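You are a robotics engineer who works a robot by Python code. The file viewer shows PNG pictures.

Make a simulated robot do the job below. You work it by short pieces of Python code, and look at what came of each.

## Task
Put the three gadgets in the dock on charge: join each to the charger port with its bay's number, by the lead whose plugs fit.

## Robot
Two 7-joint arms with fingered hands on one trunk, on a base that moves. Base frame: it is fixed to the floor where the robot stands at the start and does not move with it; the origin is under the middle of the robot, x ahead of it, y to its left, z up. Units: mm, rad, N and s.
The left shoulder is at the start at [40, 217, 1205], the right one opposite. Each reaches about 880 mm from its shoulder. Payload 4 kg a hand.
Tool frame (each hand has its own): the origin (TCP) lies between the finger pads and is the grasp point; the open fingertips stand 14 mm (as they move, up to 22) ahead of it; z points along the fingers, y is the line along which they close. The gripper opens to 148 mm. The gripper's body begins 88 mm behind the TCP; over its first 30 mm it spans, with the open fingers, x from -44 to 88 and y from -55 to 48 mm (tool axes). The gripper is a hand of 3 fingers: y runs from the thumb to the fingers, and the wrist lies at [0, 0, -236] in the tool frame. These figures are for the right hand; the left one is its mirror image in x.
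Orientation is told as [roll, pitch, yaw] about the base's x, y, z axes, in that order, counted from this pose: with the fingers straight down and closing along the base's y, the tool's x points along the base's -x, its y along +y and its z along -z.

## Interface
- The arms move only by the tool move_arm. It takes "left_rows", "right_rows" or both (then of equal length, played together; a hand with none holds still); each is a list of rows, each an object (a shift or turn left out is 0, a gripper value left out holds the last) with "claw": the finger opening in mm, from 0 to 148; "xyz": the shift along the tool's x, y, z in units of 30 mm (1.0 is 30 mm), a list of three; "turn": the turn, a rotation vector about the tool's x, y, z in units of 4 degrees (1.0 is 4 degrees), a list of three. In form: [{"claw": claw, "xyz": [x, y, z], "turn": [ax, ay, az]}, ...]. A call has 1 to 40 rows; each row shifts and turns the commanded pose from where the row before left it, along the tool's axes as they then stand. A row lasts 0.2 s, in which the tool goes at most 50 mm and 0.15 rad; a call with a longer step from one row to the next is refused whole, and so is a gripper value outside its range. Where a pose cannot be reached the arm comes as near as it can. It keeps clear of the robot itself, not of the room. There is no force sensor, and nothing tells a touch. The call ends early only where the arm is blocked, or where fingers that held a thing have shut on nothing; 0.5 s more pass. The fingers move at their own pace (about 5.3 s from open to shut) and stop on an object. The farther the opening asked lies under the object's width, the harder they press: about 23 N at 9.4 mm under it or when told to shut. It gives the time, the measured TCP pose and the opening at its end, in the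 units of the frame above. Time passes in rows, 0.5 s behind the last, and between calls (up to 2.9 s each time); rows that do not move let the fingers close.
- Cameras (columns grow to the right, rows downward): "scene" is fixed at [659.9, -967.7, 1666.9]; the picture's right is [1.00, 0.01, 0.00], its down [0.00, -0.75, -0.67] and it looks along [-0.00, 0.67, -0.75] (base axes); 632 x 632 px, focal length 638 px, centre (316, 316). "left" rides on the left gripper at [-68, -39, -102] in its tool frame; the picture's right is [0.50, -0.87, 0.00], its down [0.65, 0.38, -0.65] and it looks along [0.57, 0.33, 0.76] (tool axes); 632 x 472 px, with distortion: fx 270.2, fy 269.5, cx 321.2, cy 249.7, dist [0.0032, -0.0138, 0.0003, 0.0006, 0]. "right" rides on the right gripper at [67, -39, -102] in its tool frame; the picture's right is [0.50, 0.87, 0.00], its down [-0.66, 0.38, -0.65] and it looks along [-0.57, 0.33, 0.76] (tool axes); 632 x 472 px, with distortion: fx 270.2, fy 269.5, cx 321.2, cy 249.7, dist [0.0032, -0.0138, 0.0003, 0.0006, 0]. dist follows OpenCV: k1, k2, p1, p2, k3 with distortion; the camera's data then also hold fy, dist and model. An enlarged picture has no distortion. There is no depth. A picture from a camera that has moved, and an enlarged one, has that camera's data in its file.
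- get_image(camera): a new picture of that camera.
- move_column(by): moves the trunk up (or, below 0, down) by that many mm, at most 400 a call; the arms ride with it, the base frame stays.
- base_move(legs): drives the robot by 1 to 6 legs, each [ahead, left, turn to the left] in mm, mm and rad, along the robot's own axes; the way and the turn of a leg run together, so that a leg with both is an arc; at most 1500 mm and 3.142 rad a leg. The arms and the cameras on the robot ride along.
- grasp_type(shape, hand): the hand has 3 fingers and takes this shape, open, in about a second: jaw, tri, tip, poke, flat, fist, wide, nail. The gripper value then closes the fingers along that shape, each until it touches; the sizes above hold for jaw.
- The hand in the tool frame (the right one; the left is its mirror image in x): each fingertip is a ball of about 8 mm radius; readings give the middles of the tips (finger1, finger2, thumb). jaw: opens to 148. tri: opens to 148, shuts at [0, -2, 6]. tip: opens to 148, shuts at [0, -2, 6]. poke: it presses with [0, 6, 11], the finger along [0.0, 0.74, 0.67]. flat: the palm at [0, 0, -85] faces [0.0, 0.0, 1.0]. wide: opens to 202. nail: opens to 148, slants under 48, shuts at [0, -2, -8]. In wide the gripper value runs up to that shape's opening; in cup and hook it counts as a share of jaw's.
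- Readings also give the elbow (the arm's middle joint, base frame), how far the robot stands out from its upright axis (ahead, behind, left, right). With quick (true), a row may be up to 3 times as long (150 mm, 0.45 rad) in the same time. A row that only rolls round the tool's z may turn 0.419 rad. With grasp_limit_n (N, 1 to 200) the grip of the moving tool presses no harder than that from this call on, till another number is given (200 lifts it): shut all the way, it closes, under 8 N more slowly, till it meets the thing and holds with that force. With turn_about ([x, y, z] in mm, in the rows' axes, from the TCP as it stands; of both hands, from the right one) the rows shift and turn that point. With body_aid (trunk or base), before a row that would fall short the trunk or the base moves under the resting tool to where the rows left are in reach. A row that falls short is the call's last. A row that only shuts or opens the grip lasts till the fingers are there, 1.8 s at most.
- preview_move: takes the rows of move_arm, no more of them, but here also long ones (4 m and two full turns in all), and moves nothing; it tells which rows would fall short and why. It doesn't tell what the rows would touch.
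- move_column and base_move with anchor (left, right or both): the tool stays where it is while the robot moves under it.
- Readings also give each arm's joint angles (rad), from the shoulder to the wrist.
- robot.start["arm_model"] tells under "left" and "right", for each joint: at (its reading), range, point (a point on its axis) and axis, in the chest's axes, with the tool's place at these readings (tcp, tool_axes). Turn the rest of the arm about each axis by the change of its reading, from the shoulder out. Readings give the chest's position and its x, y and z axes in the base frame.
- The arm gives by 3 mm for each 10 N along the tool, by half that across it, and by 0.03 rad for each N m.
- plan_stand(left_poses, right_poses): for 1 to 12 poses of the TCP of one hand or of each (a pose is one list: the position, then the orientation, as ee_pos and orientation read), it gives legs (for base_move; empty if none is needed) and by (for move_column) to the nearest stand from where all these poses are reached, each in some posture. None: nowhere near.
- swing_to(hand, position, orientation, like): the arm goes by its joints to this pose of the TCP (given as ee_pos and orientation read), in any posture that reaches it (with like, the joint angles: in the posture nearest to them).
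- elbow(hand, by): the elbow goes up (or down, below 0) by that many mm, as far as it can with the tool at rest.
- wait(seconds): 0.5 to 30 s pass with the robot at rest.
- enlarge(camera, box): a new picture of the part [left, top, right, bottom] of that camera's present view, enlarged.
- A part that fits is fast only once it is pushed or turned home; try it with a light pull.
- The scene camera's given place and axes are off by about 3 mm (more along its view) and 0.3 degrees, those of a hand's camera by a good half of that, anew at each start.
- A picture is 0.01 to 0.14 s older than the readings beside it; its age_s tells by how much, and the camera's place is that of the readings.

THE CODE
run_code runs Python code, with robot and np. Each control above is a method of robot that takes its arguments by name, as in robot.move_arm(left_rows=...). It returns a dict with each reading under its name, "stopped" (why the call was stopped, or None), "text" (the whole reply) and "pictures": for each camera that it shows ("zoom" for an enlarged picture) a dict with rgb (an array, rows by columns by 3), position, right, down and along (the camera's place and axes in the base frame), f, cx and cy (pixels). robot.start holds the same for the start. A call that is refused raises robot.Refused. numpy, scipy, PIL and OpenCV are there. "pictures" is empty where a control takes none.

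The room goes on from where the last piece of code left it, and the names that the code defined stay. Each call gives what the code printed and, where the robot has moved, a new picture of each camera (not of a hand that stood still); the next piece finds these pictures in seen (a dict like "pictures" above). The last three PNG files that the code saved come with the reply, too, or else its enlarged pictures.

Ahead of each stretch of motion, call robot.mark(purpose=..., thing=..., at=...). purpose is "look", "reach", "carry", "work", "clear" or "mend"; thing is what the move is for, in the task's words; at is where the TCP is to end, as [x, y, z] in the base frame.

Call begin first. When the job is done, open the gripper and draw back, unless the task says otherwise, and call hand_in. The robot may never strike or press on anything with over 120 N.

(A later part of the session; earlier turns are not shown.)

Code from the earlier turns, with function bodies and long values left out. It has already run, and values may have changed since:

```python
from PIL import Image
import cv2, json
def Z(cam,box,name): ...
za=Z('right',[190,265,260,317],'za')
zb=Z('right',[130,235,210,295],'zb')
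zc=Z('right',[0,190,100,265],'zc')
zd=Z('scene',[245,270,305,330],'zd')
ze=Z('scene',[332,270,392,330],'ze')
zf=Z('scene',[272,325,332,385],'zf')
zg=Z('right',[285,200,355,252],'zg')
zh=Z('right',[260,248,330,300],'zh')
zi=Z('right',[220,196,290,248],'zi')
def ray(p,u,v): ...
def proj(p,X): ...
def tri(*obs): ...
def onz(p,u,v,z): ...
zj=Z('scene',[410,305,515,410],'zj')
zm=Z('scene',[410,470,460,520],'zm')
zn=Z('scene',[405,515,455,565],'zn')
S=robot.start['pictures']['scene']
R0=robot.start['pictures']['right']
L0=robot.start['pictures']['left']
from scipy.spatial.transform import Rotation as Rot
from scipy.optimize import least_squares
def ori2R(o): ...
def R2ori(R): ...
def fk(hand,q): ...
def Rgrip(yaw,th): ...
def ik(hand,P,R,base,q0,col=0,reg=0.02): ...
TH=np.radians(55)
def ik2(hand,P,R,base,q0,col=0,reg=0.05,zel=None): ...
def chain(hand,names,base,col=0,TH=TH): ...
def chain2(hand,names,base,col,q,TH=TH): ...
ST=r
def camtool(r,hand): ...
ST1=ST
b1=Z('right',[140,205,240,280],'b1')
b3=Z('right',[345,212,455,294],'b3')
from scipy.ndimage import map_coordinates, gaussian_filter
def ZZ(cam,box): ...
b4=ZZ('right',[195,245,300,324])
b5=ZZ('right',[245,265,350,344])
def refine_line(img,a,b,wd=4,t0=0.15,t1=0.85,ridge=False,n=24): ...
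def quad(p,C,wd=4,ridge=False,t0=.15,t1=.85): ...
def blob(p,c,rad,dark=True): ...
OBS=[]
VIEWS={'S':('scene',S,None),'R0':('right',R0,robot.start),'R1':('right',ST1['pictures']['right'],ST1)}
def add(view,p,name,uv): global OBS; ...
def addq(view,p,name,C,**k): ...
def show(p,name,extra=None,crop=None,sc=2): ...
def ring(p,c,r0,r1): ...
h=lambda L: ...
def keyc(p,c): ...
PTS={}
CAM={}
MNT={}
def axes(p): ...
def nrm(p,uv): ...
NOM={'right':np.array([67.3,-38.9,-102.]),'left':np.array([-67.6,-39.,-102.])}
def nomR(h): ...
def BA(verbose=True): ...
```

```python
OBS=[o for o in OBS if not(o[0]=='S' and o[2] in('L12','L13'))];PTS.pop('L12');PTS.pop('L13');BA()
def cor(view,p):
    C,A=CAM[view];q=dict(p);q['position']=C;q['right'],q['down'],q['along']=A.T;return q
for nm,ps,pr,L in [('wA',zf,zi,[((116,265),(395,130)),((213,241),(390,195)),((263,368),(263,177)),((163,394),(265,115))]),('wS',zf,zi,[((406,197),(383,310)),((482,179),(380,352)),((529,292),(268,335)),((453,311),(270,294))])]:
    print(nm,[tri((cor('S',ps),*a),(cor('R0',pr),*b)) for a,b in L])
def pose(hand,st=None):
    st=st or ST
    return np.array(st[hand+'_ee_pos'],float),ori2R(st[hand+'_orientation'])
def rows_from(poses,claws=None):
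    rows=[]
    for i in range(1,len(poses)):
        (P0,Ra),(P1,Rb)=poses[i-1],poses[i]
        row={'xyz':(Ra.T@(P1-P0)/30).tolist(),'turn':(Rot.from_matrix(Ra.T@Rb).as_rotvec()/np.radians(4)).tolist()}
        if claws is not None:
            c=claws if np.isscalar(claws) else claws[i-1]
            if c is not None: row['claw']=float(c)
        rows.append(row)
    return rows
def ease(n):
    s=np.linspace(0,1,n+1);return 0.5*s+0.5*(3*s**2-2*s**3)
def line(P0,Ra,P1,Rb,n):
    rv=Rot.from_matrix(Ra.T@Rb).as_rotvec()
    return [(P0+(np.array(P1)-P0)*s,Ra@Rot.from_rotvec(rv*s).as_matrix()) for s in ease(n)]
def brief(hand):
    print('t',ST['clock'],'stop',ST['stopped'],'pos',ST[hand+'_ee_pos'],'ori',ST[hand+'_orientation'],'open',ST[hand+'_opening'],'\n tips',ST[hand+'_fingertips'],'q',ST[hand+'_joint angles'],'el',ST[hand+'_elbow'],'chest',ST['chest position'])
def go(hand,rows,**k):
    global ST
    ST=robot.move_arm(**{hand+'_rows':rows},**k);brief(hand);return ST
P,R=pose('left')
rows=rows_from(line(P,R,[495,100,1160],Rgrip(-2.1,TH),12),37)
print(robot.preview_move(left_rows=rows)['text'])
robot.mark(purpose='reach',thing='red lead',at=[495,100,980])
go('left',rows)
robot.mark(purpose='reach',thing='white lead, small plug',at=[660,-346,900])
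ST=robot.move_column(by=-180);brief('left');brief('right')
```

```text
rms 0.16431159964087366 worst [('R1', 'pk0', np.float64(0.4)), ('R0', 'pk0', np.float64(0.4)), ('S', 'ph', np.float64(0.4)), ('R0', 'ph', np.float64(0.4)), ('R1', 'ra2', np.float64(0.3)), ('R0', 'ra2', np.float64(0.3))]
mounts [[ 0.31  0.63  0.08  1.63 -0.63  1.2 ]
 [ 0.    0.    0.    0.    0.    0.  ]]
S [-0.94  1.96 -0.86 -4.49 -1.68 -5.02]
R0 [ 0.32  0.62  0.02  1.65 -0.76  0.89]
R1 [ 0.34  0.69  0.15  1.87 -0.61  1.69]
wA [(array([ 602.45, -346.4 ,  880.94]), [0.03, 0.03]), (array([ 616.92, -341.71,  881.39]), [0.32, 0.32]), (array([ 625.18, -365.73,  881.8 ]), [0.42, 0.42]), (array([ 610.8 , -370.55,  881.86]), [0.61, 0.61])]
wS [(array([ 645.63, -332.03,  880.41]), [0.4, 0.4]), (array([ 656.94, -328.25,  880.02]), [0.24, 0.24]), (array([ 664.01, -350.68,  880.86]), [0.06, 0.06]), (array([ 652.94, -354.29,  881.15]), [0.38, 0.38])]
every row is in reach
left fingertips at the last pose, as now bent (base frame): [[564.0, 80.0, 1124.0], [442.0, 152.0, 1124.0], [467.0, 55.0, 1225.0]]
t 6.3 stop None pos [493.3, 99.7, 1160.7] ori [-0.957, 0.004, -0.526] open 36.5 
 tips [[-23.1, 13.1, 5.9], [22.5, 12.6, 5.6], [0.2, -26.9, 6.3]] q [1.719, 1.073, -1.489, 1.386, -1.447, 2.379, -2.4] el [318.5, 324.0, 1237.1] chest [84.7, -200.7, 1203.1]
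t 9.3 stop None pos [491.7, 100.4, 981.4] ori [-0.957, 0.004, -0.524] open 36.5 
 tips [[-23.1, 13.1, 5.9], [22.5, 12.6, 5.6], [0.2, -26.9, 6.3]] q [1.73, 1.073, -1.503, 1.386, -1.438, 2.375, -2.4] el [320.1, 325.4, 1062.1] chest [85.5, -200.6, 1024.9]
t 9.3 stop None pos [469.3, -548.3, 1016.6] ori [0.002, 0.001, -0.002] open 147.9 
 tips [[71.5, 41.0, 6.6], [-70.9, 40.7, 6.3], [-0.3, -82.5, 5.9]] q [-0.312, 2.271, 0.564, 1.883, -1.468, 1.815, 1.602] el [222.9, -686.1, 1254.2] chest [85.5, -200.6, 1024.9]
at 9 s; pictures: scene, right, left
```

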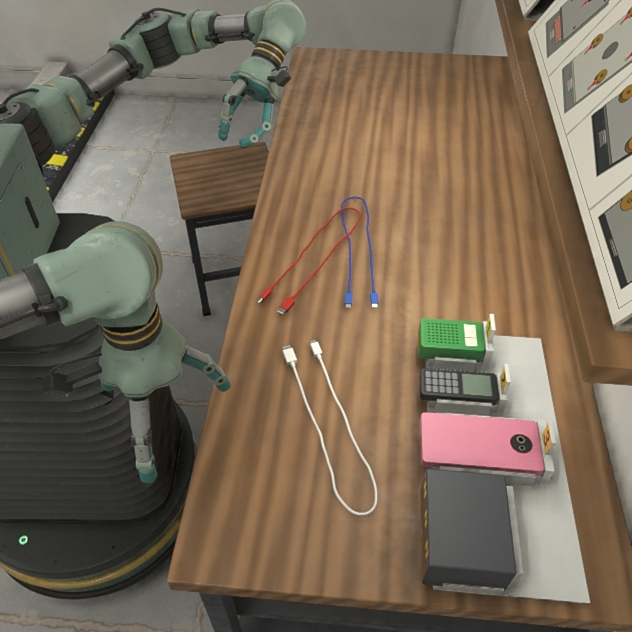

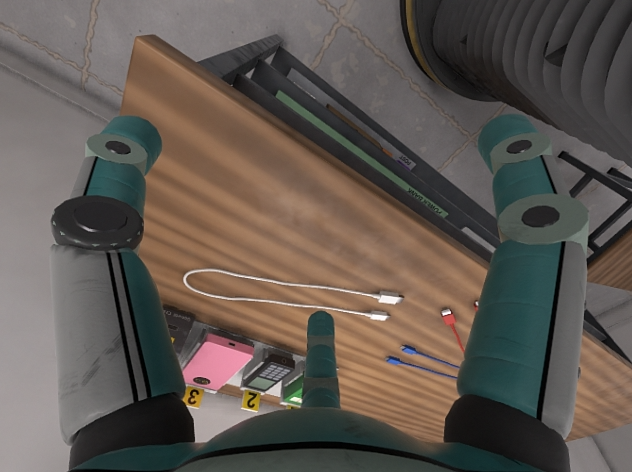

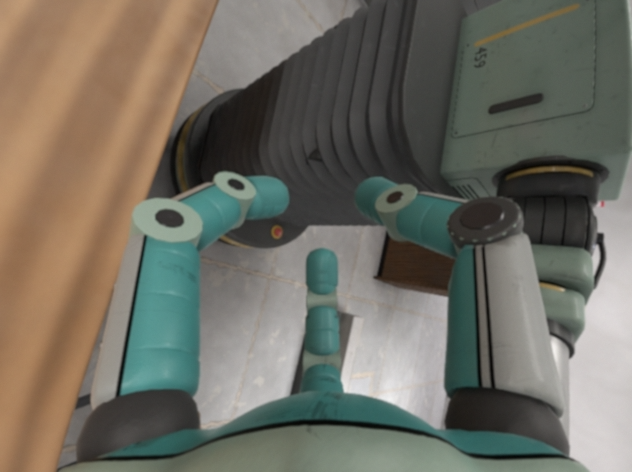

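```python
def toolray(hand,p,u,v):
    o,d=ray(p,u,v);dc=axes(p).T@d
    return NOM[hand],nomR(hand)@dc
def onfinger(hand,p,u,v,az,off):
    o,d=toolray(hand,p,u,v);e=np.array([np.cos(az),np.sin(az),0]);n=np.array([-e[1],e[0],0])
    if n@o<0:n=-n
    X=o+d*(off-n@o)/(n@d);return np.array([X@e,X[2]])
pl=seen['left']
print('f1 closed',onfinger('left',pl,234,184,np.radians(150),9),onfinger('left',pl,169,218,np.radians(150),9.5))
print('th closed',onfinger('left',pl,395,197,np.radians(-90),9),onfinger('left',pl,485,218,np.radians(-90),10.5))
print('f1 open',onfinger('left',L0,123,143,np.radians(150),9),onfinger('left',L0,102,211,np.radians(150),9.5))
VIEWS['R2']=('right',seen['right'],ST)
c1=ZZ('right',[185,315,290,394]);c2=ZZ('right',[360,280,465,359]);c3=ZZ('right',[360,320,465,399])
show(ZZ('scene',[200,40,310,150]),'d1',sc=1);show(c1,'d2');show(c2,'d3')
```

```text
f1 closed [43.66 -7.62] [ 54.55 -39.27]
th closed [ 37.28 -11.91] [ 56.45 -41.97]
f1 open [ 79.21 -13.73] [ 67.7  -45.85]
at 9 s; pictures: d1.png, d2.png, d3.png
```

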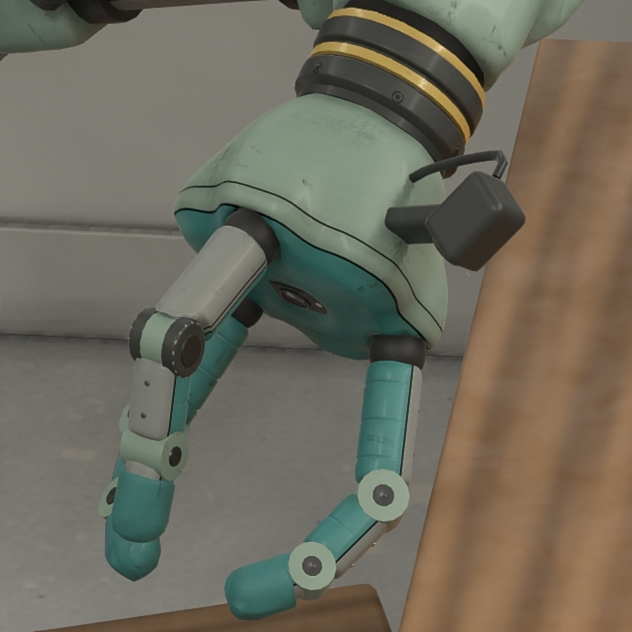

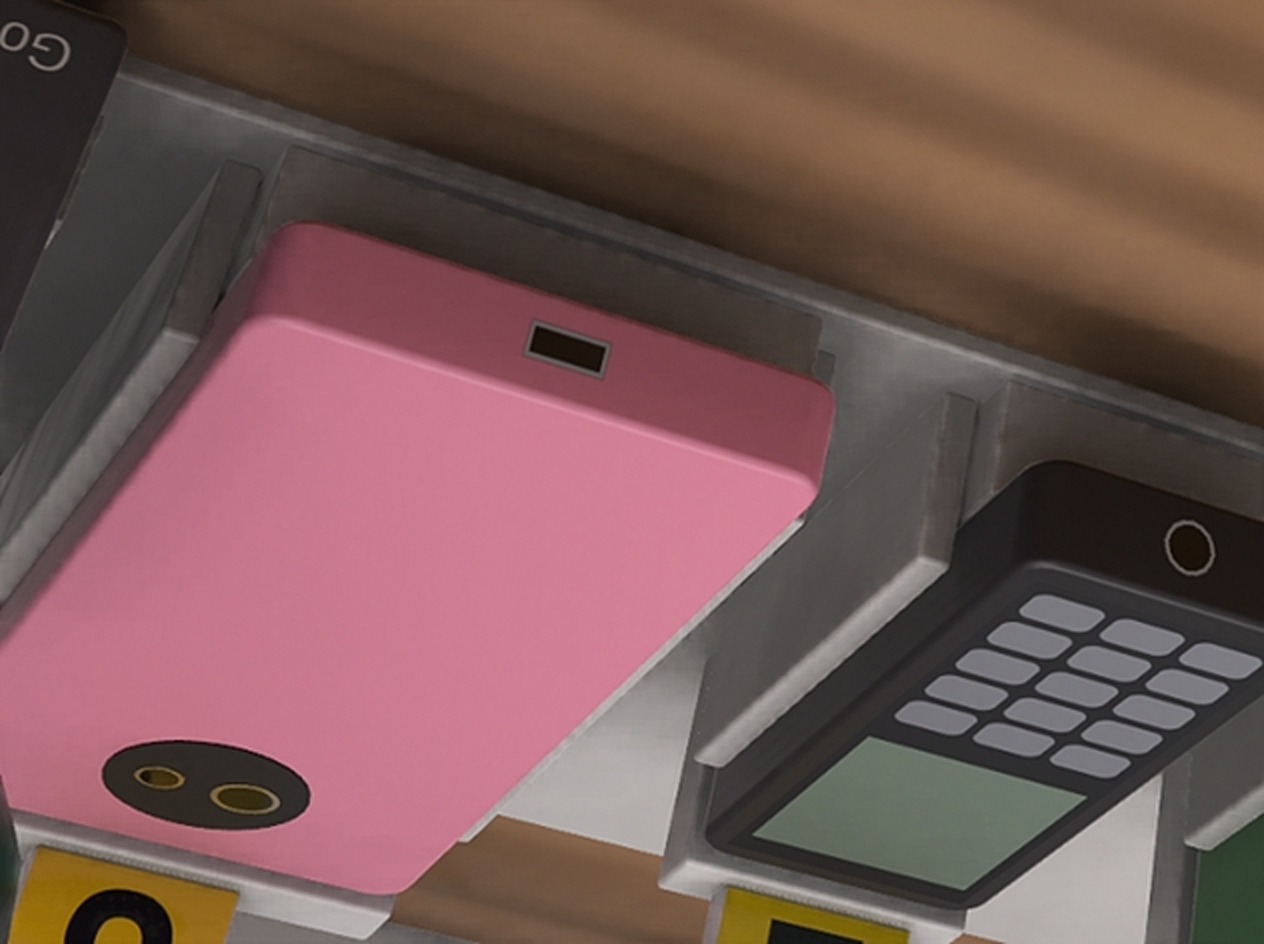

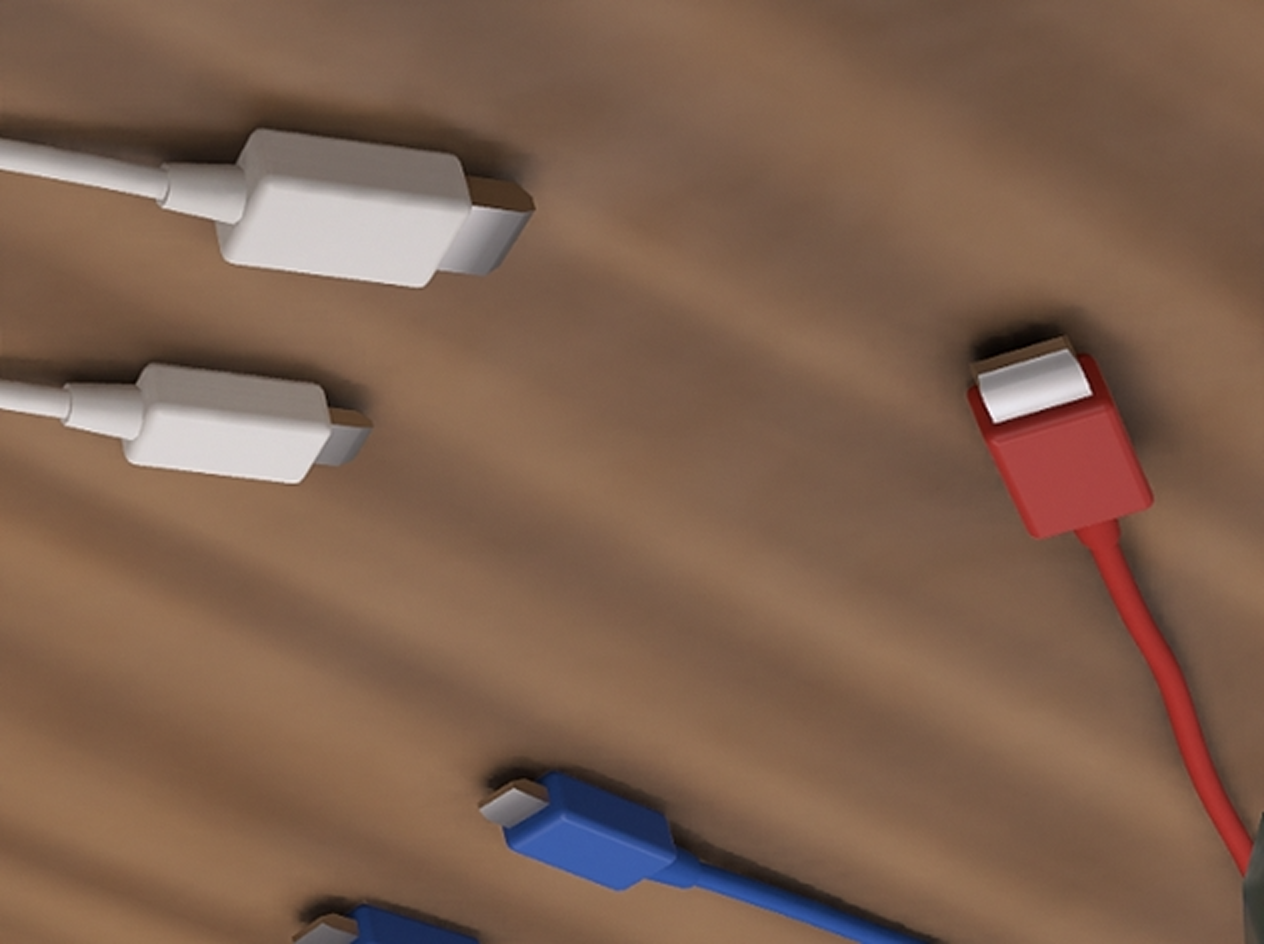

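```python
addq('R2',c1,'pk',h([(604,377),(525,353),(533,321),(611,345)]),wd=2,ridge=True)
addq('R2',c1,'SC',h([(1087,797),(870,737),(752,836),(965,890)]))
add('R2',c1,'ph',ring(c1,h([(1190,547)])[0],8,17)[0])
for nm,a in [('k00',(1221,660)),('k02',(1061,612)),('k42',(936,717)),('k40',(1090,761))]: add('R2',c1,nm,keyc(c1,h([a])[0]))
BA()
def prj(p,X):
    d=np.atleast_2d(X)-p['position'];z=d@p['along']
    return np.stack([p['cx']+p['f']*(d@p['right'])/z-.5,p['cy']+p['f']*(d@p['down'])/z-.5],1)
RHO=1.2
def sil(dim,cam):
    # plug frame: origin mid front face, x forward; cam in plug frame
    L,W,H=dim;c=np.array([-L/2,0,0]);hs=np.array([L,W,H])/2-RHO;out=[]
    for a in range(3):
        b,d=(a+1)%3,(a+2)%3
        for sb in(-1,1):
            for sd in(-1,1):
                for t in np.linspace(-.95,.95,[14,10,4][a]):
                    q=np.zeros(3);q[a]=t;q[b]=sb;q[d]=sd;X=c+q*hs
                    n=np.cross(np.eye(3)[a],X-cam);n/=np.linalg.norm(n)
                    if n[b]*sb<0:n=-n
                    if n[d]*sd>0: out.append((q,n))
    return out
def silpts(dim,q,n):
    L,W,H=dim;return np.array([-L/2,0,0])+q*(np.array([L,W,H])/2-RHO)+n*RHO
def hitbox(X,cam,lo,hi):
    d=cam-X;d=d/np.linalg.norm(d)+1e-9;t1=(np.array(lo)-X)/d;t2=(np.array(hi)-X)/d
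    return np.minimum(t1,t2).max()<np.maximum(t1,t2).min()
def teal(v): return (v[:,1]>v[:,0]*1.25+3)&(v[:,2]<v[:,1]*1.3)
def fitplug(pics,P,R,dim,tg,freedim=False,flat=False,wds=(8,5,3,2),prior=None,zt=None):
    P=np.array(P,float);dim=np.array(dim,float)
    imgs=[gaussian_filter(p['rgb'].astype(float),(0.7,0.7,0)) for p in pics]
    for wd in wds:
        M=[]
        for p,img in zip(pics,imgs):
            cam=R.T@(p['position']-P);sc=max(1,p['f']/np.linalg.norm(cam)/5);Q=[];Nn=[];U=[];N2=[]
            for q,n in sil(dim,cam):
                X=silpts(dim,q,n)
                if hitbox(X,cam,[0,-tg[1]/2-.4,-tg[2]/2-.4],[tg[0]+.3,tg[1]/2+.4,tg[2]/2+.4]) or hitbox(X,cam,[-dim[0]-14,-3.4,-3.4],[-dim[0],3.4,3.4]):continue
                u,u2=prj(p,np.array([P+R@X,P+R@(X+n*.1)]));n2=(u2-u)/np.linalg.norm(u2-u)
                if not(4<u[0]<img.shape[1]-5 and 4<u[1]<img.shape[0]-5):continue
                ss=np.arange(-wd*sc,wd*sc+.01,.2);pts=u+ss[:,None]*n2
                v=np.stack([map_coordinates(img[...,k],[pts[:,1],pts[:,0]],order=3,mode='nearest',prefilter=False) for k in range(3)],1)
                if teal(v[:len(v)//2]).mean()>.3 or (wd<=3 and teal(v).any()):continue
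                g=np.linalg.norm(np.gradient(v,axis=0),axis=1);i=np.argmax(g)
                if i in(0,len(g)-1) or g[i]<0.5:continue
                Q.append(q);Nn.append(n);U.append(pts[i]);N2.append(n2)
            if Q:M.append((p,np.array(Q),np.array(Nn),np.array(U),np.array(N2),sc))
        def un(x): return P+x[:3],Rot.from_rotvec(x[3:6]/20).as_matrix()@R,dim+x[6:9]
        def f(x):
            P1,R1,d1=un(x);e=np.concatenate([((prj(p,P1+silpts(d1,Q,Nn)@R1.T)-U)*N2).sum(1)/np.sqrt(sc) for p,Q,Nn,U,N2,sc in M])
            e=e/(1+(e/.5)**2)**.35
            ex=[x[6:9]*(0.05 if freedim else 100),x[:6]*0.02]
            if flat: ex.append(R1[2,:2]*300)
            if zt is not None: ex.append([(P1[2]-R1[2,0]*d1[0]/2-d1[2]/2-zt)*5])
            if prior: ex.append(prior(P1,R1))
            return np.r_[e,np.concatenate(ex)]
        s=least_squares(f,np.zeros(9));P,R,dim=un(s.x)
    n=sum(len(m[1]) for m in M);cov=np.sqrt(np.diag(np.linalg.inv(s.jac.T@s.jac)))
    return dict(P=P,R=R,dim=dim,tg=tg,M=M,rms=np.sqrt((s.fun[:n]**2).mean()),n=[len(m[1]) for m in M],sd=cov[:6])
def Rz(a): return Rot.from_euler('z',a).as_matrix()
def rep(n,F): print(n,F['P'],'rpy',np.degrees(Rot.from_matrix(F['R']).as_euler('xyz')),'dim',F['dim'],'bottom',round(F['P'][2]-F['R'][2,0]*F['dim'][0]/2-F['dim'][2]/2,2),'rms',round(F['rms'],2),F['n'],'sd',F['sd'])
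def overlay(F,pics,name,size=500):
    tiles=[]
    for p in pics:
        L,W,H=F['dim'];tl,tw,thh=F['tg']
        c=prj(p,F['P']+F['R']@np.array([-6,0,0]))[0];rad=26*p['f']/((F['P']-p['position'])@p['along']);s=size/2/rad
        A=np.array([[s,0,size/2-s*c[0]],[0,s,size/2-s*c[1]]]);im=cv2.warpAffine(p['rgb'],A,(size,size),flags=cv2.INTER_CUBIC)
        T_=lambda u:tuple(np.round((A[:,:2]@u+A[:,2])).astype(int).tolist())
        for q,n in sil(F['dim'],F['R'].T@(p['position']-F['P'])): cv2.circle(im,T_(prj(p,F['P']+F['R']@silpts(F['dim'],q,n))[0]),1,(0,255,0),-1)
        for m in F.get('M',[]):
            if m[0] is p:
                for u in m[3]: cv2.circle(im,T_(u),3,(255,255,0),1)
        for x in(0,tl):
            for y in(-1,1):
                for z in(-1,1): cv2.circle(im,T_(prj(p,F['P']+F['R']@np.array([x,y*tw/2,z*thh/2]))[0]),1,(255,0,255),-1)
        tiles.append(im)
    Image.fromarray(np.hstack(tiles)).save(name+'.png')
PL={}
pw=[cor('S',zf),cor('R0',zi),cor('R1',b3),cor('R2',c2)]
PL['wS']=fitplug(pw,[651.2,-330,877],Rz(1.88),[24,12,8],[6.5,8,3],True,wds=(10,8,5,3,2))
PL['wA']=fitplug(pw,[609.7,-344,877.5],Rz(1.9),[26,16,9],[9,12,4.5],True,wds=(10,8,5,3,2))
pb=[cor('S',ze),cor('R0',zh),cor('R1',b3),cor('R2',c3)]
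PL['b2']=fitplug(pb,[708,-245,877],Rz(-1.62),[24,12,8],[7,8.4,3],True,wds=(10,8,5,3,2))
PL['b1']=fitplug(pb,[752,-243.5,877],Rz(-1.59),[24,12,8],[7,8.4,3],True,wds=(10,8,5,3,2))
pr=[cor('S',zd),cor('R0',zg),cor('R1',b3)]
PL['rA']=fitplug(pr+[cor('R2',c2)],[599.5,-257,877.5],Rz(-2.05),[26,16,9],[9,12,4.5],True,wds=(10,8,5,3,2))
PL['rB']=fitplug(pr,[562.5,-235,877.5],Rz(-2.15),[24,9,9],[9,4,4],True,wds=(12,10,8,5,3,2))
for n in PL: rep(n,PL[n])
overlay(PL['wS'],pw,'d1',400);overlay(PL['wA'],pw,'d2',400);overlay(PL['rB'],pr,'d3',400)
```

```text
rms 0.17400157437330485 worst [('R1', 'pk0', np.float64(0.6)), ('S', 'ph', np.float64(0.5)), ('R1', 'pk2', np.float64(0.4)), ('R1', 'pk1', np.float64(0.3)), ('R0', 'ph', np.float64(0.3)), ('R0', 'pk0', np.float64(0.3))]
mounts [[ 0.46  0.52  0.14  1.04 -0.59  1.25]
 [ 0.    0.    0.    0.    0.    0.  ]]
S [-0.61  1.96 -2.2  -4.74 -1.12 -4.88]
R0 [ 0.54  0.48  0.11  1.26 -0.49  0.97]
R1 [ 0.35  0.57  0.36  1.62 -0.94  1.89]
R2 [ 0.52  0.55 -0.02  0.41 -0.43  1.08]
wS [ 651.76 -330.32  876.88] rpy [  0.5   -0.02 108.5 ] dim [23.8  12.36  7.67] bottom 873.04 rms 0.33 [39, 28, 36, 35] sd [0.07 0.17 0.17 0.29 0.6  0.14]
wA [ 610.22 -344.33  877.52] rpy [  1.61  -0.31 108.69] dim [25.61 15.78  8.89] bottom 873.01 rms 0.34 [41, 16, 36, 36] sd [0.07 0.17 0.17 0.23 0.38 0.12]
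b2 [ 708.36 -244.92  876.96] rpy [ -0.99   0.08 -93.56] dim [23.52 12.33  7.63] bottom 873.16 rms 0.22 [42, 34, 36, 34] sd [0.07 0.15 0.13 0.2  0.36 0.1 ]
b1 [ 752.75 -243.56  875.8 ] rpy [  0.68   0.03 -89.62] dim [23.6  12.29  9.47] bottom 871.08 rms 0.32 [38, 33, 35, 35] sd [0.09 0.17 0.15 0.21 0.47 0.12]
rA [ 599.51 -257.61  877.54] rpy [  -0.37   -0.16 -120.18] dim [25.58 15.71  8.86] bottom 873.08 rms 0.32 [38, 34, 40, 40] sd [0.1  0.18 0.16 0.21 0.28 0.08]
rB [ 562.32 -234.75  878.13] rpy [   0.93    0.05 -120.28] dim [24.69  9.42  8.19] bottom 874.05 rms 0.3 [33, 35, 39] sd [0.09 0.17 0.16 0.27 0.34 0.09]
at 9 s; pictures: d1.png, d2.png, d3.png
```

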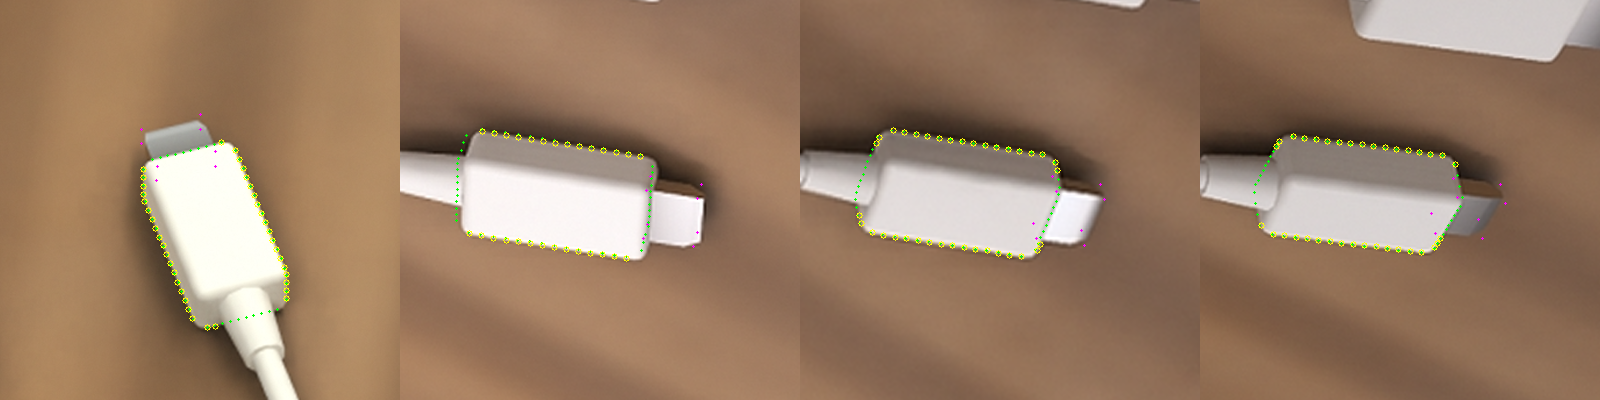

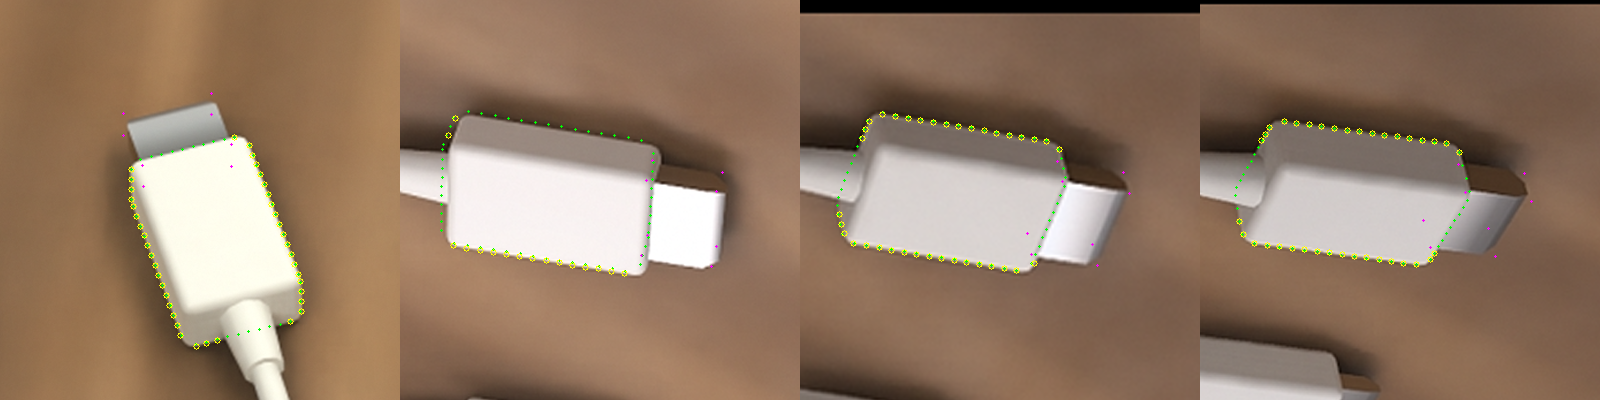

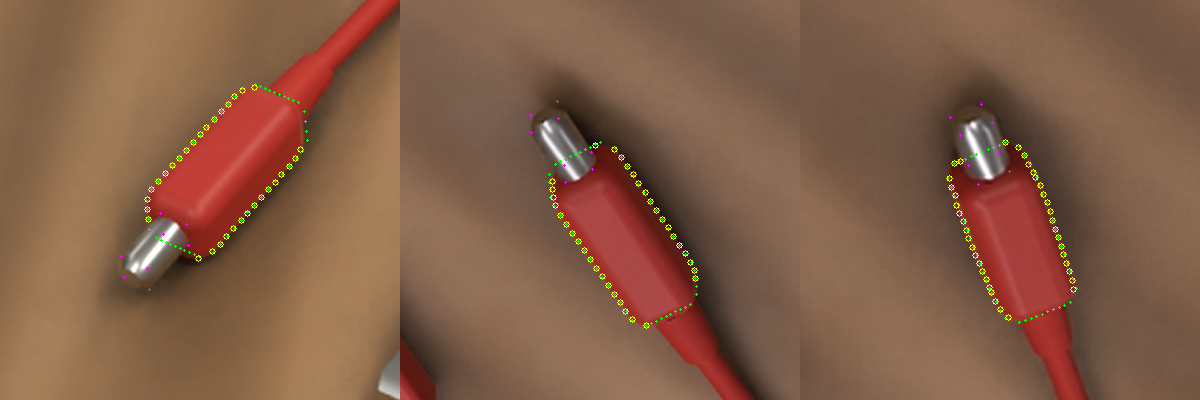

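```python
TH=np.radians(51);ZT=873.1
def basest():
    b=ST['robot x, y, heading'];return (b[0],b[1],b[2]),ST['chest position'][2]-1204
ya=np.radians(108.5);Rh=Rgrip(ya,TH);Ph=np.array([664,-368,975.])
b,c=basest()
q1,e,er,el=ik2('right',Ph,Rh,b,np.array([1.75,0.58,-1.65,0.94,-1.25,1.87,-2.11]),c);print(q1,e,er,el)
q0=np.array(ST['right_joint angles'])
for s in np.linspace(0,1,11):
    p,r,pts=fk('right',q0+(q1-q0)*s);c0=np.array(ST['chest position'])
    tips=np.array(ST['right_fingertips'])@r.T+p+c0
    print(s.round(1),(p+c0).round(),r[:,2],tips[:,2].min().round(),(pts[3]+c0).round())
P,R=pose('right')
def arc(P0,y0,t0,P1,y1,t1,n):
    return [(np.array(P0)+(np.array(P1)-P0)*s,Rgrip(y0+(y1-y0)*s,t0+(t1-t0)*s)) for s in ease(n)]
print(robot.preview_move(right_rows=rows_from(arc(P,-np.pi/2,0,Ph,ya,TH,32)))['text'])
```

```text
[ 1.77  0.54 -1.69  0.79 -1.25  2.1  -2.25] 0.010914180385984863 9.51285099501818e-05 [ 447.69 -580.33 1088.83]
0.0 [ 465. -547. 1021.] [ 0.01 -0.   -1.  ] 1013.0 [ 220. -684. 1255.]
0.1 [ 454. -614. 1024.] [ 0.08  0.18 -0.98] 1004.0 [ 168. -726. 1215.]
0.2 [ 444. -661. 1004.] [ 0.15  0.38 -0.91] 973.0 [ 136. -757. 1159.]
0.3 [ 446. -683.  968.] [ 0.2   0.56 -0.8 ] 932.0 [ 130. -775. 1095.]
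0.4 [ 465. -677.  928.] [ 0.21  0.72 -0.67] 889.0 [ 149. -781. 1034.]
0.5 [ 498. -647.  896.] [ 0.17  0.83 -0.53] 838.0 [ 191. -773.  987.]
0.6 [ 539. -596.  879.] [ 0.08  0.9  -0.43] 807.0 [ 248. -753.  960.]
0.7 [ 580. -535.  881.] [-0.04  0.92 -0.38] 802.0 [ 311. -721.  958.]
0.8 [ 615. -471.  899.] [-0.15  0.9  -0.4 ] 824.0 [ 371. -680.  982.]
0.9 [ 641. -412.  931.] [-0.23  0.84 -0.49] 871.0 [ 417. -631. 1028.]
1.0 [ 661. -364.  975.] [-0.25  0.74 -0.63] 939.0 [ 444. -576. 1089.]
right hand would fall short: row 31, 32 (row 31: joint 1, 2 at its end (1 is at the shoulder); short by 4.0 mm and 0.035 rad; another posture of the arm reaches the last pose; with body_aid the robot looks for a place from which the rows are in reach)
right fingertips at the last pose, as now bent (base frame): [[738.0, -366.0, 940.0], [603.0, -411.0, 940.0], [646.0, -316.0, 1036.0]]
at 9 s; pictures: scene
```

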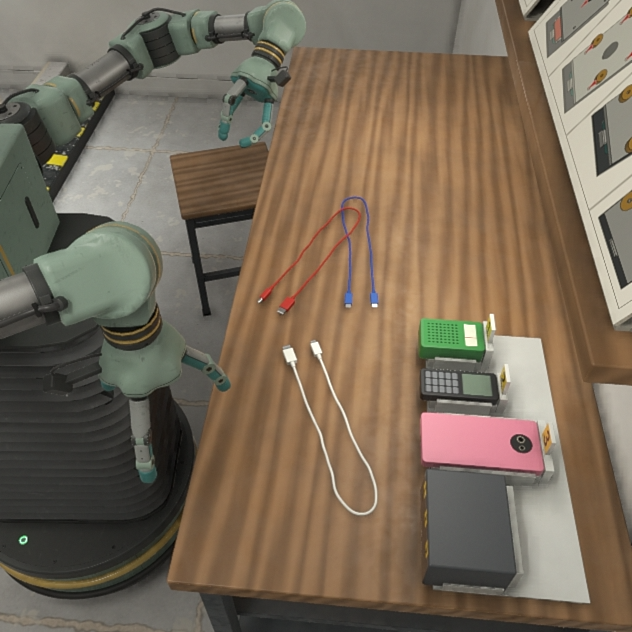

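```python
res=[]
for Pw in ([520,-500,1050],[560,-470,1060],[500,-520,1030],[540,-480,1090],[600,-430,1090],[480,-520,1060]):
  for yw in (0.6,1.2,1.89):
    for q1g in (1.2,1.8,2.3):
        q1,e,er,el=ik2('right',Pw,Rgrip(yw,TH),b,np.array([q1g,1.0,0.4-q1g,1.5,-1.25,1.87,-1.5]),c)
        if e>1 or q1[1]>1.4 or q1[5]<0: continue
        zs_=[];dv=[];ps=[]
        for s in np.linspace(0,1,21):
            p,r,pts=fk('right',q0+(q1-q0)*s);tips=np.array(ST['right_fingertips'])@r.T+p+c0
            zs_.append((p[2]+c0[2],tips[:,2].min()));ps.append(p)
        res.append((np.min(zs_,0).round(),Pw,yw,q1,np.linalg.norm(np.diff(ps,axis=0),axis=1).sum().round()))
for x in sorted(res,key=lambda x:-x[0][0])[:14]: print(x)
```

```text
(array([1021.,  961.]), [540, -480, 1090], 1.2, array([ 1.53,  1.14, -0.76,  1.72, -1.61,  1.87, -0.99]), np.float64(324.0))
(array([1021.,  970.]), [480, -520, 1060], 1.2, array([ 1.35,  1.38, -0.67,  1.87, -1.43,  1.79, -1.06]), np.float64(222.0))
(array([1014.,  951.]), [540, -480, 1090], 1.2, array([ 1.91,  1.23, -1.3 ,  1.72, -1.35,  1.63, -1.02]), np.float64(345.0))
(array([1013.,  961.]), [540, -480, 1090], 0.6, array([ 1.47,  1.16, -0.58,  2.11, -2.04,  1.85, -0.19]), np.float64(321.0))
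(array([1012.,  952.]), [520, -500, 1050], 1.2, array([ 1.37,  1.26, -0.71,  1.82, -1.52,  1.77, -1.03]), np.float64(271.0))
(array([1009.,  950.]), [500, -520, 1030], 1.2, array([ 1.28,  1.38, -0.7 ,  1.86, -1.43,  1.7 , -1.1 ]), np.float64(232.0))
(array([1009.,  954.]), [540, -480, 1090], 0.6, array([ 1.91,  1.29, -1.17,  2.11, -1.82,  1.52, -0.09]), np.float64(350.0))
(array([1008.,  955.]), [520, -500, 1050], 0.6, array([ 1.28,  1.33, -0.52,  2.21, -1.92,  1.64, -0.16]), np.float64(258.0))
(array([1004.,  942.]), [560, -470, 1060], 1.2, array([ 1.45,  1.12, -0.77,  1.73, -1.61,  1.78, -0.99]), np.float64(339.0))
(array([1003.,  940.]), [520, -500, 1050], 1.2, array([ 1.85,  1.34, -1.32,  1.82, -1.31,  1.57, -1.07]), np.float64(309.0))
(array([1001.,  937.]), [540, -480, 1090], 1.2, array([ 2.31,  1.23, -1.83,  1.72, -1.14,  1.48, -1.08]), np.float64(370.0))
(array([1001.,  938.]), [600, -430, 1090], 1.2, array([ 1.58,  0.95, -0.85,  1.6 , -1.69,  1.81, -0.95]), np.float64(426.0))
(array([997., 932.]), [560, -470, 1060], 1.2, array([ 1.84,  1.21, -1.32,  1.73, -1.34,  1.54, -1.01]), np.float64(358.0))
(array([997., 940.]), [540, -480, 1090], 0.6, array([ 2.37,  1.3 , -1.72,  2.11, -1.68,  1.33, -0.06]), np.float64(386.0))
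at 9 s; pictures: none, as the robot has not moved
```

```python
robot.mark(purpose='reach',thing='white lead, small plug',at=[658,-349,892])
ST=robot.swing_to(hand='right',position=[540,-480,1075],orientation=R2ori(Rgrip(1.2,TH)).tolist(),like=[1.53,1.14,-0.8,1.72,-1.61,1.87,-0.99])
brief('right')
P,R=pose('right')
Ph=np.array([662,-361,935.])
rows=rows_from(line(P,R,Ph,Rh,22),25)
print(robot.preview_move(right_rows=rows)['text'])
```

```text
t 16.2 stop None pos [540.3, -480.7, 1076.2] ori [-0.891, 0.001, 2.772] open 147.9 
 tips [[71.5, 41.0, 6.6], [-70.9, 40.7, 6.3], [-0.3, -82.5, 5.9]] q [2.433, 1.23, -2.021, 1.749, -1.072, 1.403, -1.117] el [227.5, -754.5, 1133.9] chest [85.6, -201.0, 1025.3]
every row is in reach
right fingertips at the last pose, as now bent (base frame): [[736.0, -358.0, 898.0], [601.0, -403.0, 898.0], [644.0, -307.0, 994.0]]
at 16 s; pictures: scene, right
```

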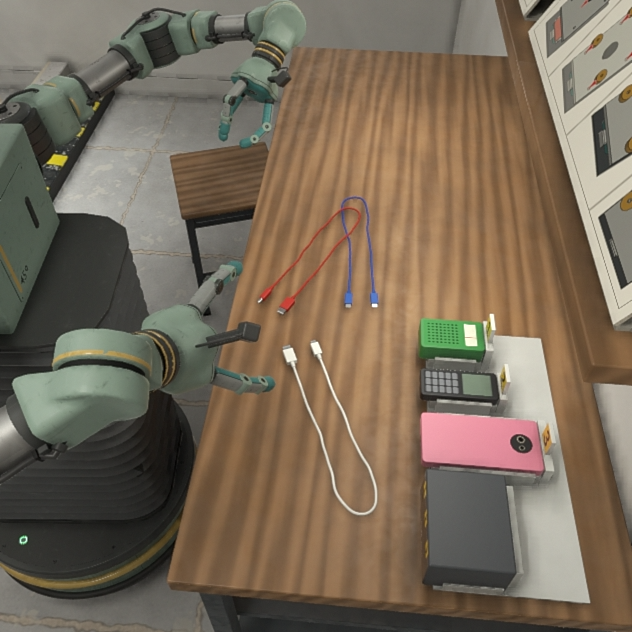

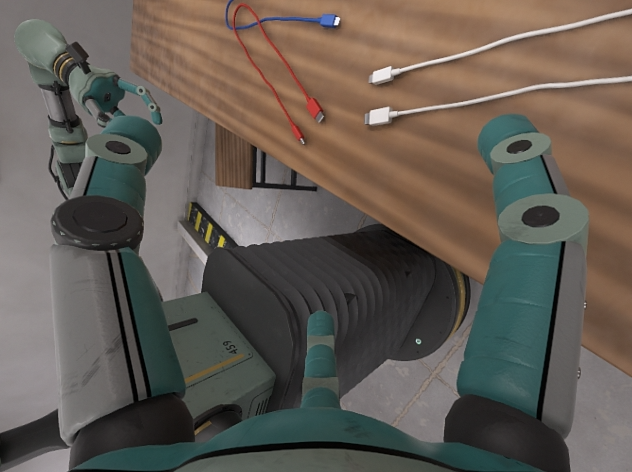

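```python
DIM={'wS':[23.7,12.35,7.65],'b1':[23.7,12.35,7.65],'b2':[23.7,12.35,7.65],'wA':[25.6,15.75,8.88],'rA':[25.6,15.75,8.88],'rB':[24.7,9.0,9.0]}
PL['b1']['P'][2]=876.9;PL['b1']['P'][1]=-243.7
def newview(view,hand,p=None):
    p=p or seen[hand];VIEWS[view]=(hand,p,ST);m=MNT[hand];A0=axes(p)
    CAM[view]=(p['position']+A0@m[:3],A0@Rot.from_rotvec(m[3:]/1000).as_matrix())
def zat(view,X,w=105):
    cam=VIEWS[view][0];p=cor(view,VIEWS[view][1]);u=proj(p,X);hh=w if cam=='scene' else w*472/632;Hh=632 if cam=='scene' else 472
    l=np.clip(round(u[0]-w/2),0,632-w);t=np.clip(round(u[1]-hh/2),0,int(Hh-hh)-1)
    return ZZ(cam,[l,t,l+w,t+int(hh)])
def plugobs(view,p,n,wds=(10,6,3,2)):
    F=PL[n];q=cor(view,p);P0=F['P'];Ra=Rz(np.arctan2(F['R'][1,0],F['R'][0,0]));d=(P0-q['position']);d/=np.linalg.norm(d)
    G=fitplug([q],P0,Ra,DIM[n],F['tg'],wds=wds,prior=lambda P,R:np.r_[(P-P0)@d*20,Rot.from_matrix(R@Ra.T).as_rotvec()*1000])
    c=G['P']+G['R']@np.array([-DIM[n][0]/2,0,0]);add(view,p,n,prj(q,c)[0]);print(view,n,G['P']-P0,round(G['rms'],2),G['n'])
    return G,q
for v,p,ns in [('S',zf,['wS','wA']),('R0',zi,['wS','wA']),('R1',b3,['wS','wA','rA','b2']),('R2',c2,['wS','wA','rA']),('S',zd,['rA']),('R0',zg,['rA']),('S',ze,['b2']),('R0',zh,['b2']),('R2',c3,['b2'])]:
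    for n in ns: plugobs(v,p,n,(5,3,2))
newview('R3','right')
e1=zat('R3',[635,-348,877]);e2=zat('R3',[590,-235,877]);e3=zat('R3',[708,-235,877])
for p,n in [(e1,'wS'),(e1,'wA'),(e2,'rA'),(e3,'b2')]: plugobs('R3',p,n)
BA()
for n in('wS','wA','rA','b2'):print(n,PTS[n],PTS[n][2]-DIM[n][2]/2)
go('right',rows)
```

```text
S wS [ 0.03 -0.09 -0.07] 0.17 [39]
S wA [ 0.03 -0.13 -0.11] 0.29 [42]
R0 wS [0.02 0.66 0.11] 0.15 [33]
R0 wA [0.07 0.88 0.14] 0.27 [36]
R1 wS [-0.05  0.18  0.08] 0.09 [36]
R1 wA [-0.05  0.21  0.1 ] 0.14 [36]
R1 rA [ 0.02 -0.1  -0.07] 0.26 [42]
R1 b2 [-0.02 -0.08 -0.08] 0.1 [36]
R2 wS [-0.02 -0.03 -0.05] 0.15 [35]
R2 wA [-0.05 -0.02 -0.07] 0.3 [36]
R2 rA [ 0.11 -0.17 -0.15] 0.18 [41]
S rA [-0.01  0.    0.  ] 0.15 [38]
R0 rA [0.1  0.47 0.21] 0.21 [38]
S b2 [-0.01 -0.06 -0.05] 0.18 [42]
R0 b2 [0.05 0.06 0.07] 0.2 [34]
R2 b2 [ 0.07 -0.17 -0.15] 0.27 [35]
R3 wS [0.98 0.63 0.72] 0.26 [29]
R3 wA [1.44 0.34 0.38] 0.29 [28]
R3 rA [0.73 1.89 1.97] 0.35 [24]
R3 b2 [-0.   -0.79 -0.85] 0.27 [18]
rms 0.5092035298019836 worst [('R3', 'rA', np.float64(4.3)), ('R3', 'b2', np.float64(1.3)), ('R3', 'wS', np.float64(1.2)), ('R3', 'wA', np.float64(1.2)), ('S', 'b2', np.float64(0.7)), ('S', 'ph', np.float64(0.7))]
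mounts [[ 0.58  3.06  0.88  6.06  0.72 -0.47]
 [ 0.    0.    0.    0.    0.    0.  ]]
S [ 2.09  0.74  0.54 -5.79 -2.45 -3.4 ]
R0 [ 0.86  2.96  0.61  6.24  1.26 -0.51]
R1 [0.3  3.43 1.69 6.4  0.48 0.87]
R2 [ 0.73  2.75  0.69  5.76  0.33 -0.75]
R3 [ 0.48  3.35  0.59  6.8   0.91 -1.55]
wS [ 656.86 -339.42  874.77] 870.9404226147398
wA [ 615.62 -354.42  875.3 ] 870.8598861027529
rA [ 607.21 -244.09  875.12] 870.6773377238848
b2 [ 710.28 -230.99  874.26] 870.4367920751163
t 21.3 stop None pos [661.9, -362.2, 933.2] ori [-0.888, 0.001, -2.823] open 23.7 
 tips [[17.2, 9.6, 5.3], [-16.9, 10.0, 5.6], [-0.2, -20.0, 6.0]] q [1.82, 0.555, -1.97, 0.894, -0.955, 1.881, -2.251] el [441.3, -586.2, 1095.9] chest [86.8, -200.7, 1024.2]
at 21 s; pictures: scene, right, 048_zoom.png, 049_zoom.png, 050_zoom.png
```

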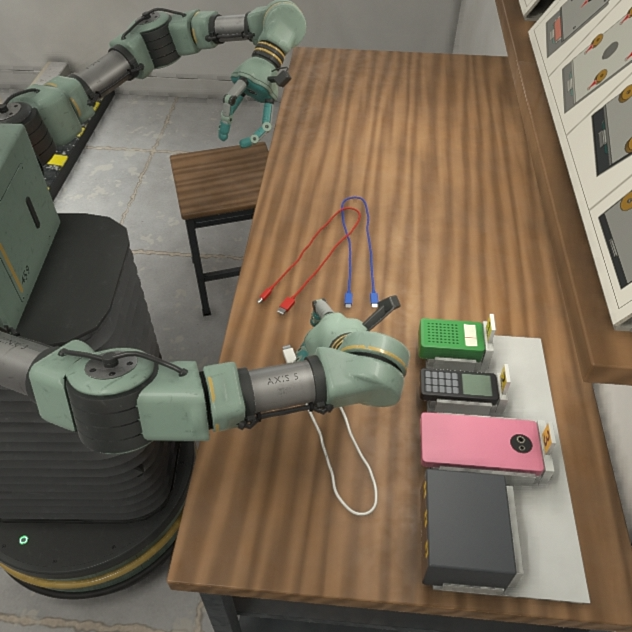

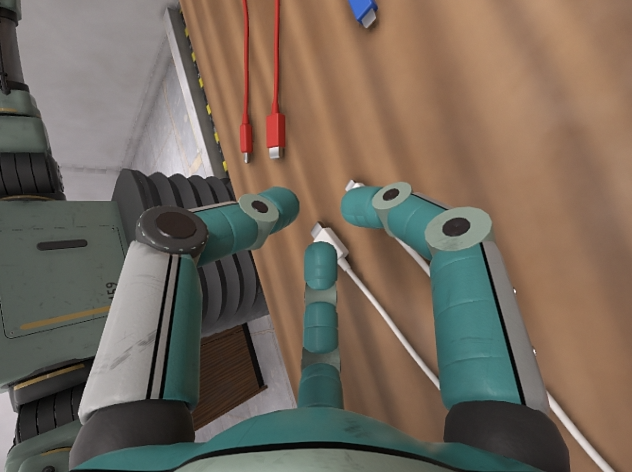

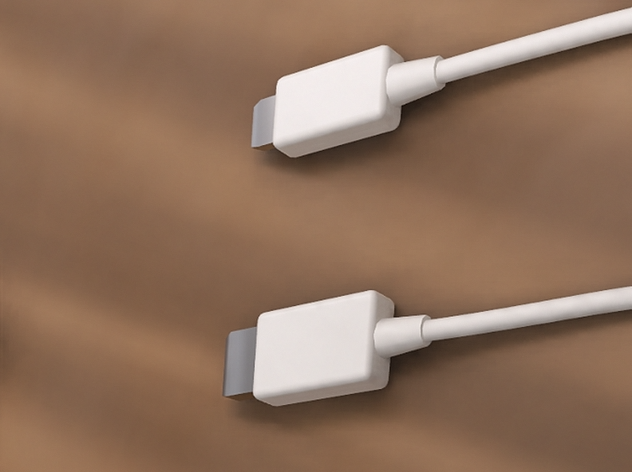

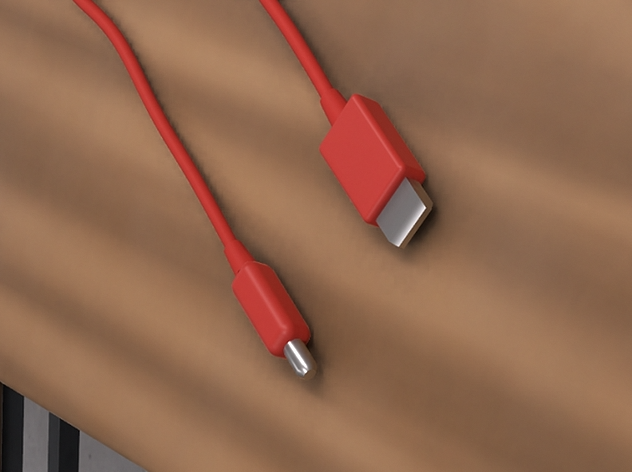

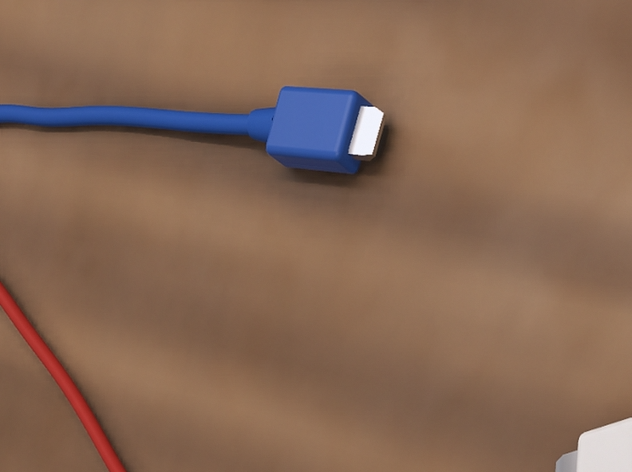

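```python
def coarse(q,P,R,dim,rng=30):
    img=gaussian_filter(q['rgb'].astype(float),(1,1,0));gy,gx=np.gradient(img,axis=(0,1))
    sl=sil(dim,R.T@(q['position']-P));X=np.array([P+R@silpts(dim,a,n) for a,n in sl]);U=prj(q,X)
    N=prj(q,X+np.array([R@n for a,n in sl])*.1)-U;N/=np.linalg.norm(N,axis=1)[:,None]
    D=np.stack(np.meshgrid(np.arange(-rng,rng+1),np.arange(-rng,rng+1)),-1).reshape(-1,2)
    I=np.round(U[None]+D[:,None]).astype(int);x=np.clip(I[...,0],0,img.shape[1]-1);y=np.clip(I[...,1],0,img.shape[0]-1)
    g=np.linalg.norm(gx[y,x]*N[None,:,:1]+gy[y,x]*N[None,:,1:],axis=2)
    d=D[np.argmax(np.sqrt(g).sum(1))];z=(P-q['position'])@q['along']
    return P+(q['right']*d[0]+q['down']*d[1])*z/q['f']
def plugobs(view,p,n,wds=(3,2,2),rng=30):
    F=PL[n];q=cor(view,p);Ra=Rz(np.arctan2(F['R'][1,0],F['R'][0,0]))
    P0=PTS[n]+Ra[:,0]*DIM[n][0]/2 if n in PTS else F['P']
    d=(P0-q['position']);d/=np.linalg.norm(d)
    G=fitplug([q],coarse(q,P0,Ra,DIM[n],rng),Ra,DIM[n],F['tg'],wds=wds,prior=lambda P,R:np.r_[(P-P0)@d*20,Rot.from_matrix(R@Ra.T).as_rotvec()*1000])
    c=G['P']+G['R']@np.array([-DIM[n][0]/2,0,0]);add(view,p,n,prj(q,c)[0]);print(view,n,G['P']-P0,round(G['rms'],2),G['n'])
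    return G,q
for p,n in [(e1,'wS'),(e1,'wA'),(e2,'rA'),(e3,'b2')]: plugobs('R3',p,n)
BA()
newview('R4','right')
f1=zat('R4',[595,-240,877]);f2=zat('R4',[622,-345,877]);f3=zat('R4',[708,-235,877])
for i,(p,n) in enumerate([(f1,'rA'),(f2,'wA'),(f3,'b2')]):
    G,q=plugobs('R4',p,n);overlay(G,[q],'d%d'%(i+1),400)
BA()
for n in('wS','wA','rA','b2'):print(n,PTS[n],PTS[n][2]-DIM[n][2]/2)
```

```text
R3 wS [ 1.12 -1.56 -0.93] 0.37 [37]
R3 wA [ 0.82 -1.55 -1.05] 0.34 [40]
R3 rA [-1.03 -2.72 -2.86] 0.37 [30]
R3 b2 [ 2.26 -0.63  0.32] 0.29 [38]
rms 0.5485752780305477 worst [('R3', 'rA', np.float64(5.3)), ('S', 'rA', np.float64(0.7)), ('R1', 'pk0', np.float64(0.7)), ('S', 'ph', np.float64(0.7)), ('S', 'wA', np.float64(0.7)), ('R3', 'b2', np.float64(0.6))]
mounts [[ 0.49  0.27  0.07 -0.16 -3.2   1.85]
 [ 0.    0.    0.    0.    0.    0.  ]]
S [-3.09  2.38 -2.33 -4.81  3.09 -4.44]
R0 [ 0.59  0.1   0.01 -0.26 -2.31  0.81]
R1 [ 0.35  0.47  0.27  0.4  -3.28  2.36]
R2 [ 0.54  0.32 -0.06 -0.81 -3.38  1.27]
R3 [ 0.51  0.22  0.08  0.02 -4.36  3.26]
R4 rA [1.53 1.66 0.02] 0.15 [25]
R4 wA [ 1.07  1.84 -0.37] 0.17 [19]
R4 b2 [ 0.49 -1.04 -1.11] 0.19 [16]
rms 0.7102215133354336 worst [('R3', 'rA', np.float64(5.8)), ('R4', 'rA', np.float64(3.9)), ('R3', 'b2', np.float64(1.5)), ('R4', 'b2', np.float64(1.2)), ('R2', 'b2', np.float64(0.8)), ('R1', 'rA', np.float64(0.7))]
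mounts [[-0.5   0.82 -0.37  1.63  1.5   0.55]
 [ 0.    0.    0.    0.    0.    0.  ]]
S [ 0.87  2.4  -5.06 -5.02 -0.65 -3.31]
R0 [ 0.12  0.67 -0.93  2.25  1.73  0.82]
R1 [-0.9   0.97  0.19  2.87  0.18  2.38]
R2 [-0.43  0.38 -0.04  2.74  0.39  1.08]
R3 [-0.65  0.64  0.55 -0.18  0.47  2.59]
R4 [-0.67  1.52 -1.65  0.73  4.99 -4.05]
wS [ 657.41 -340.26  873.76] 869.9396701381639
wA [ 616.   -355.1   874.29] 869.8540719718177
rA [ 607.54 -244.44  874.38] 869.9414051834175
b2 [ 711.48 -231.36  873.63] 869.8044887369741
at 21 s; pictures: d1.png, d2.png, d3.png
```

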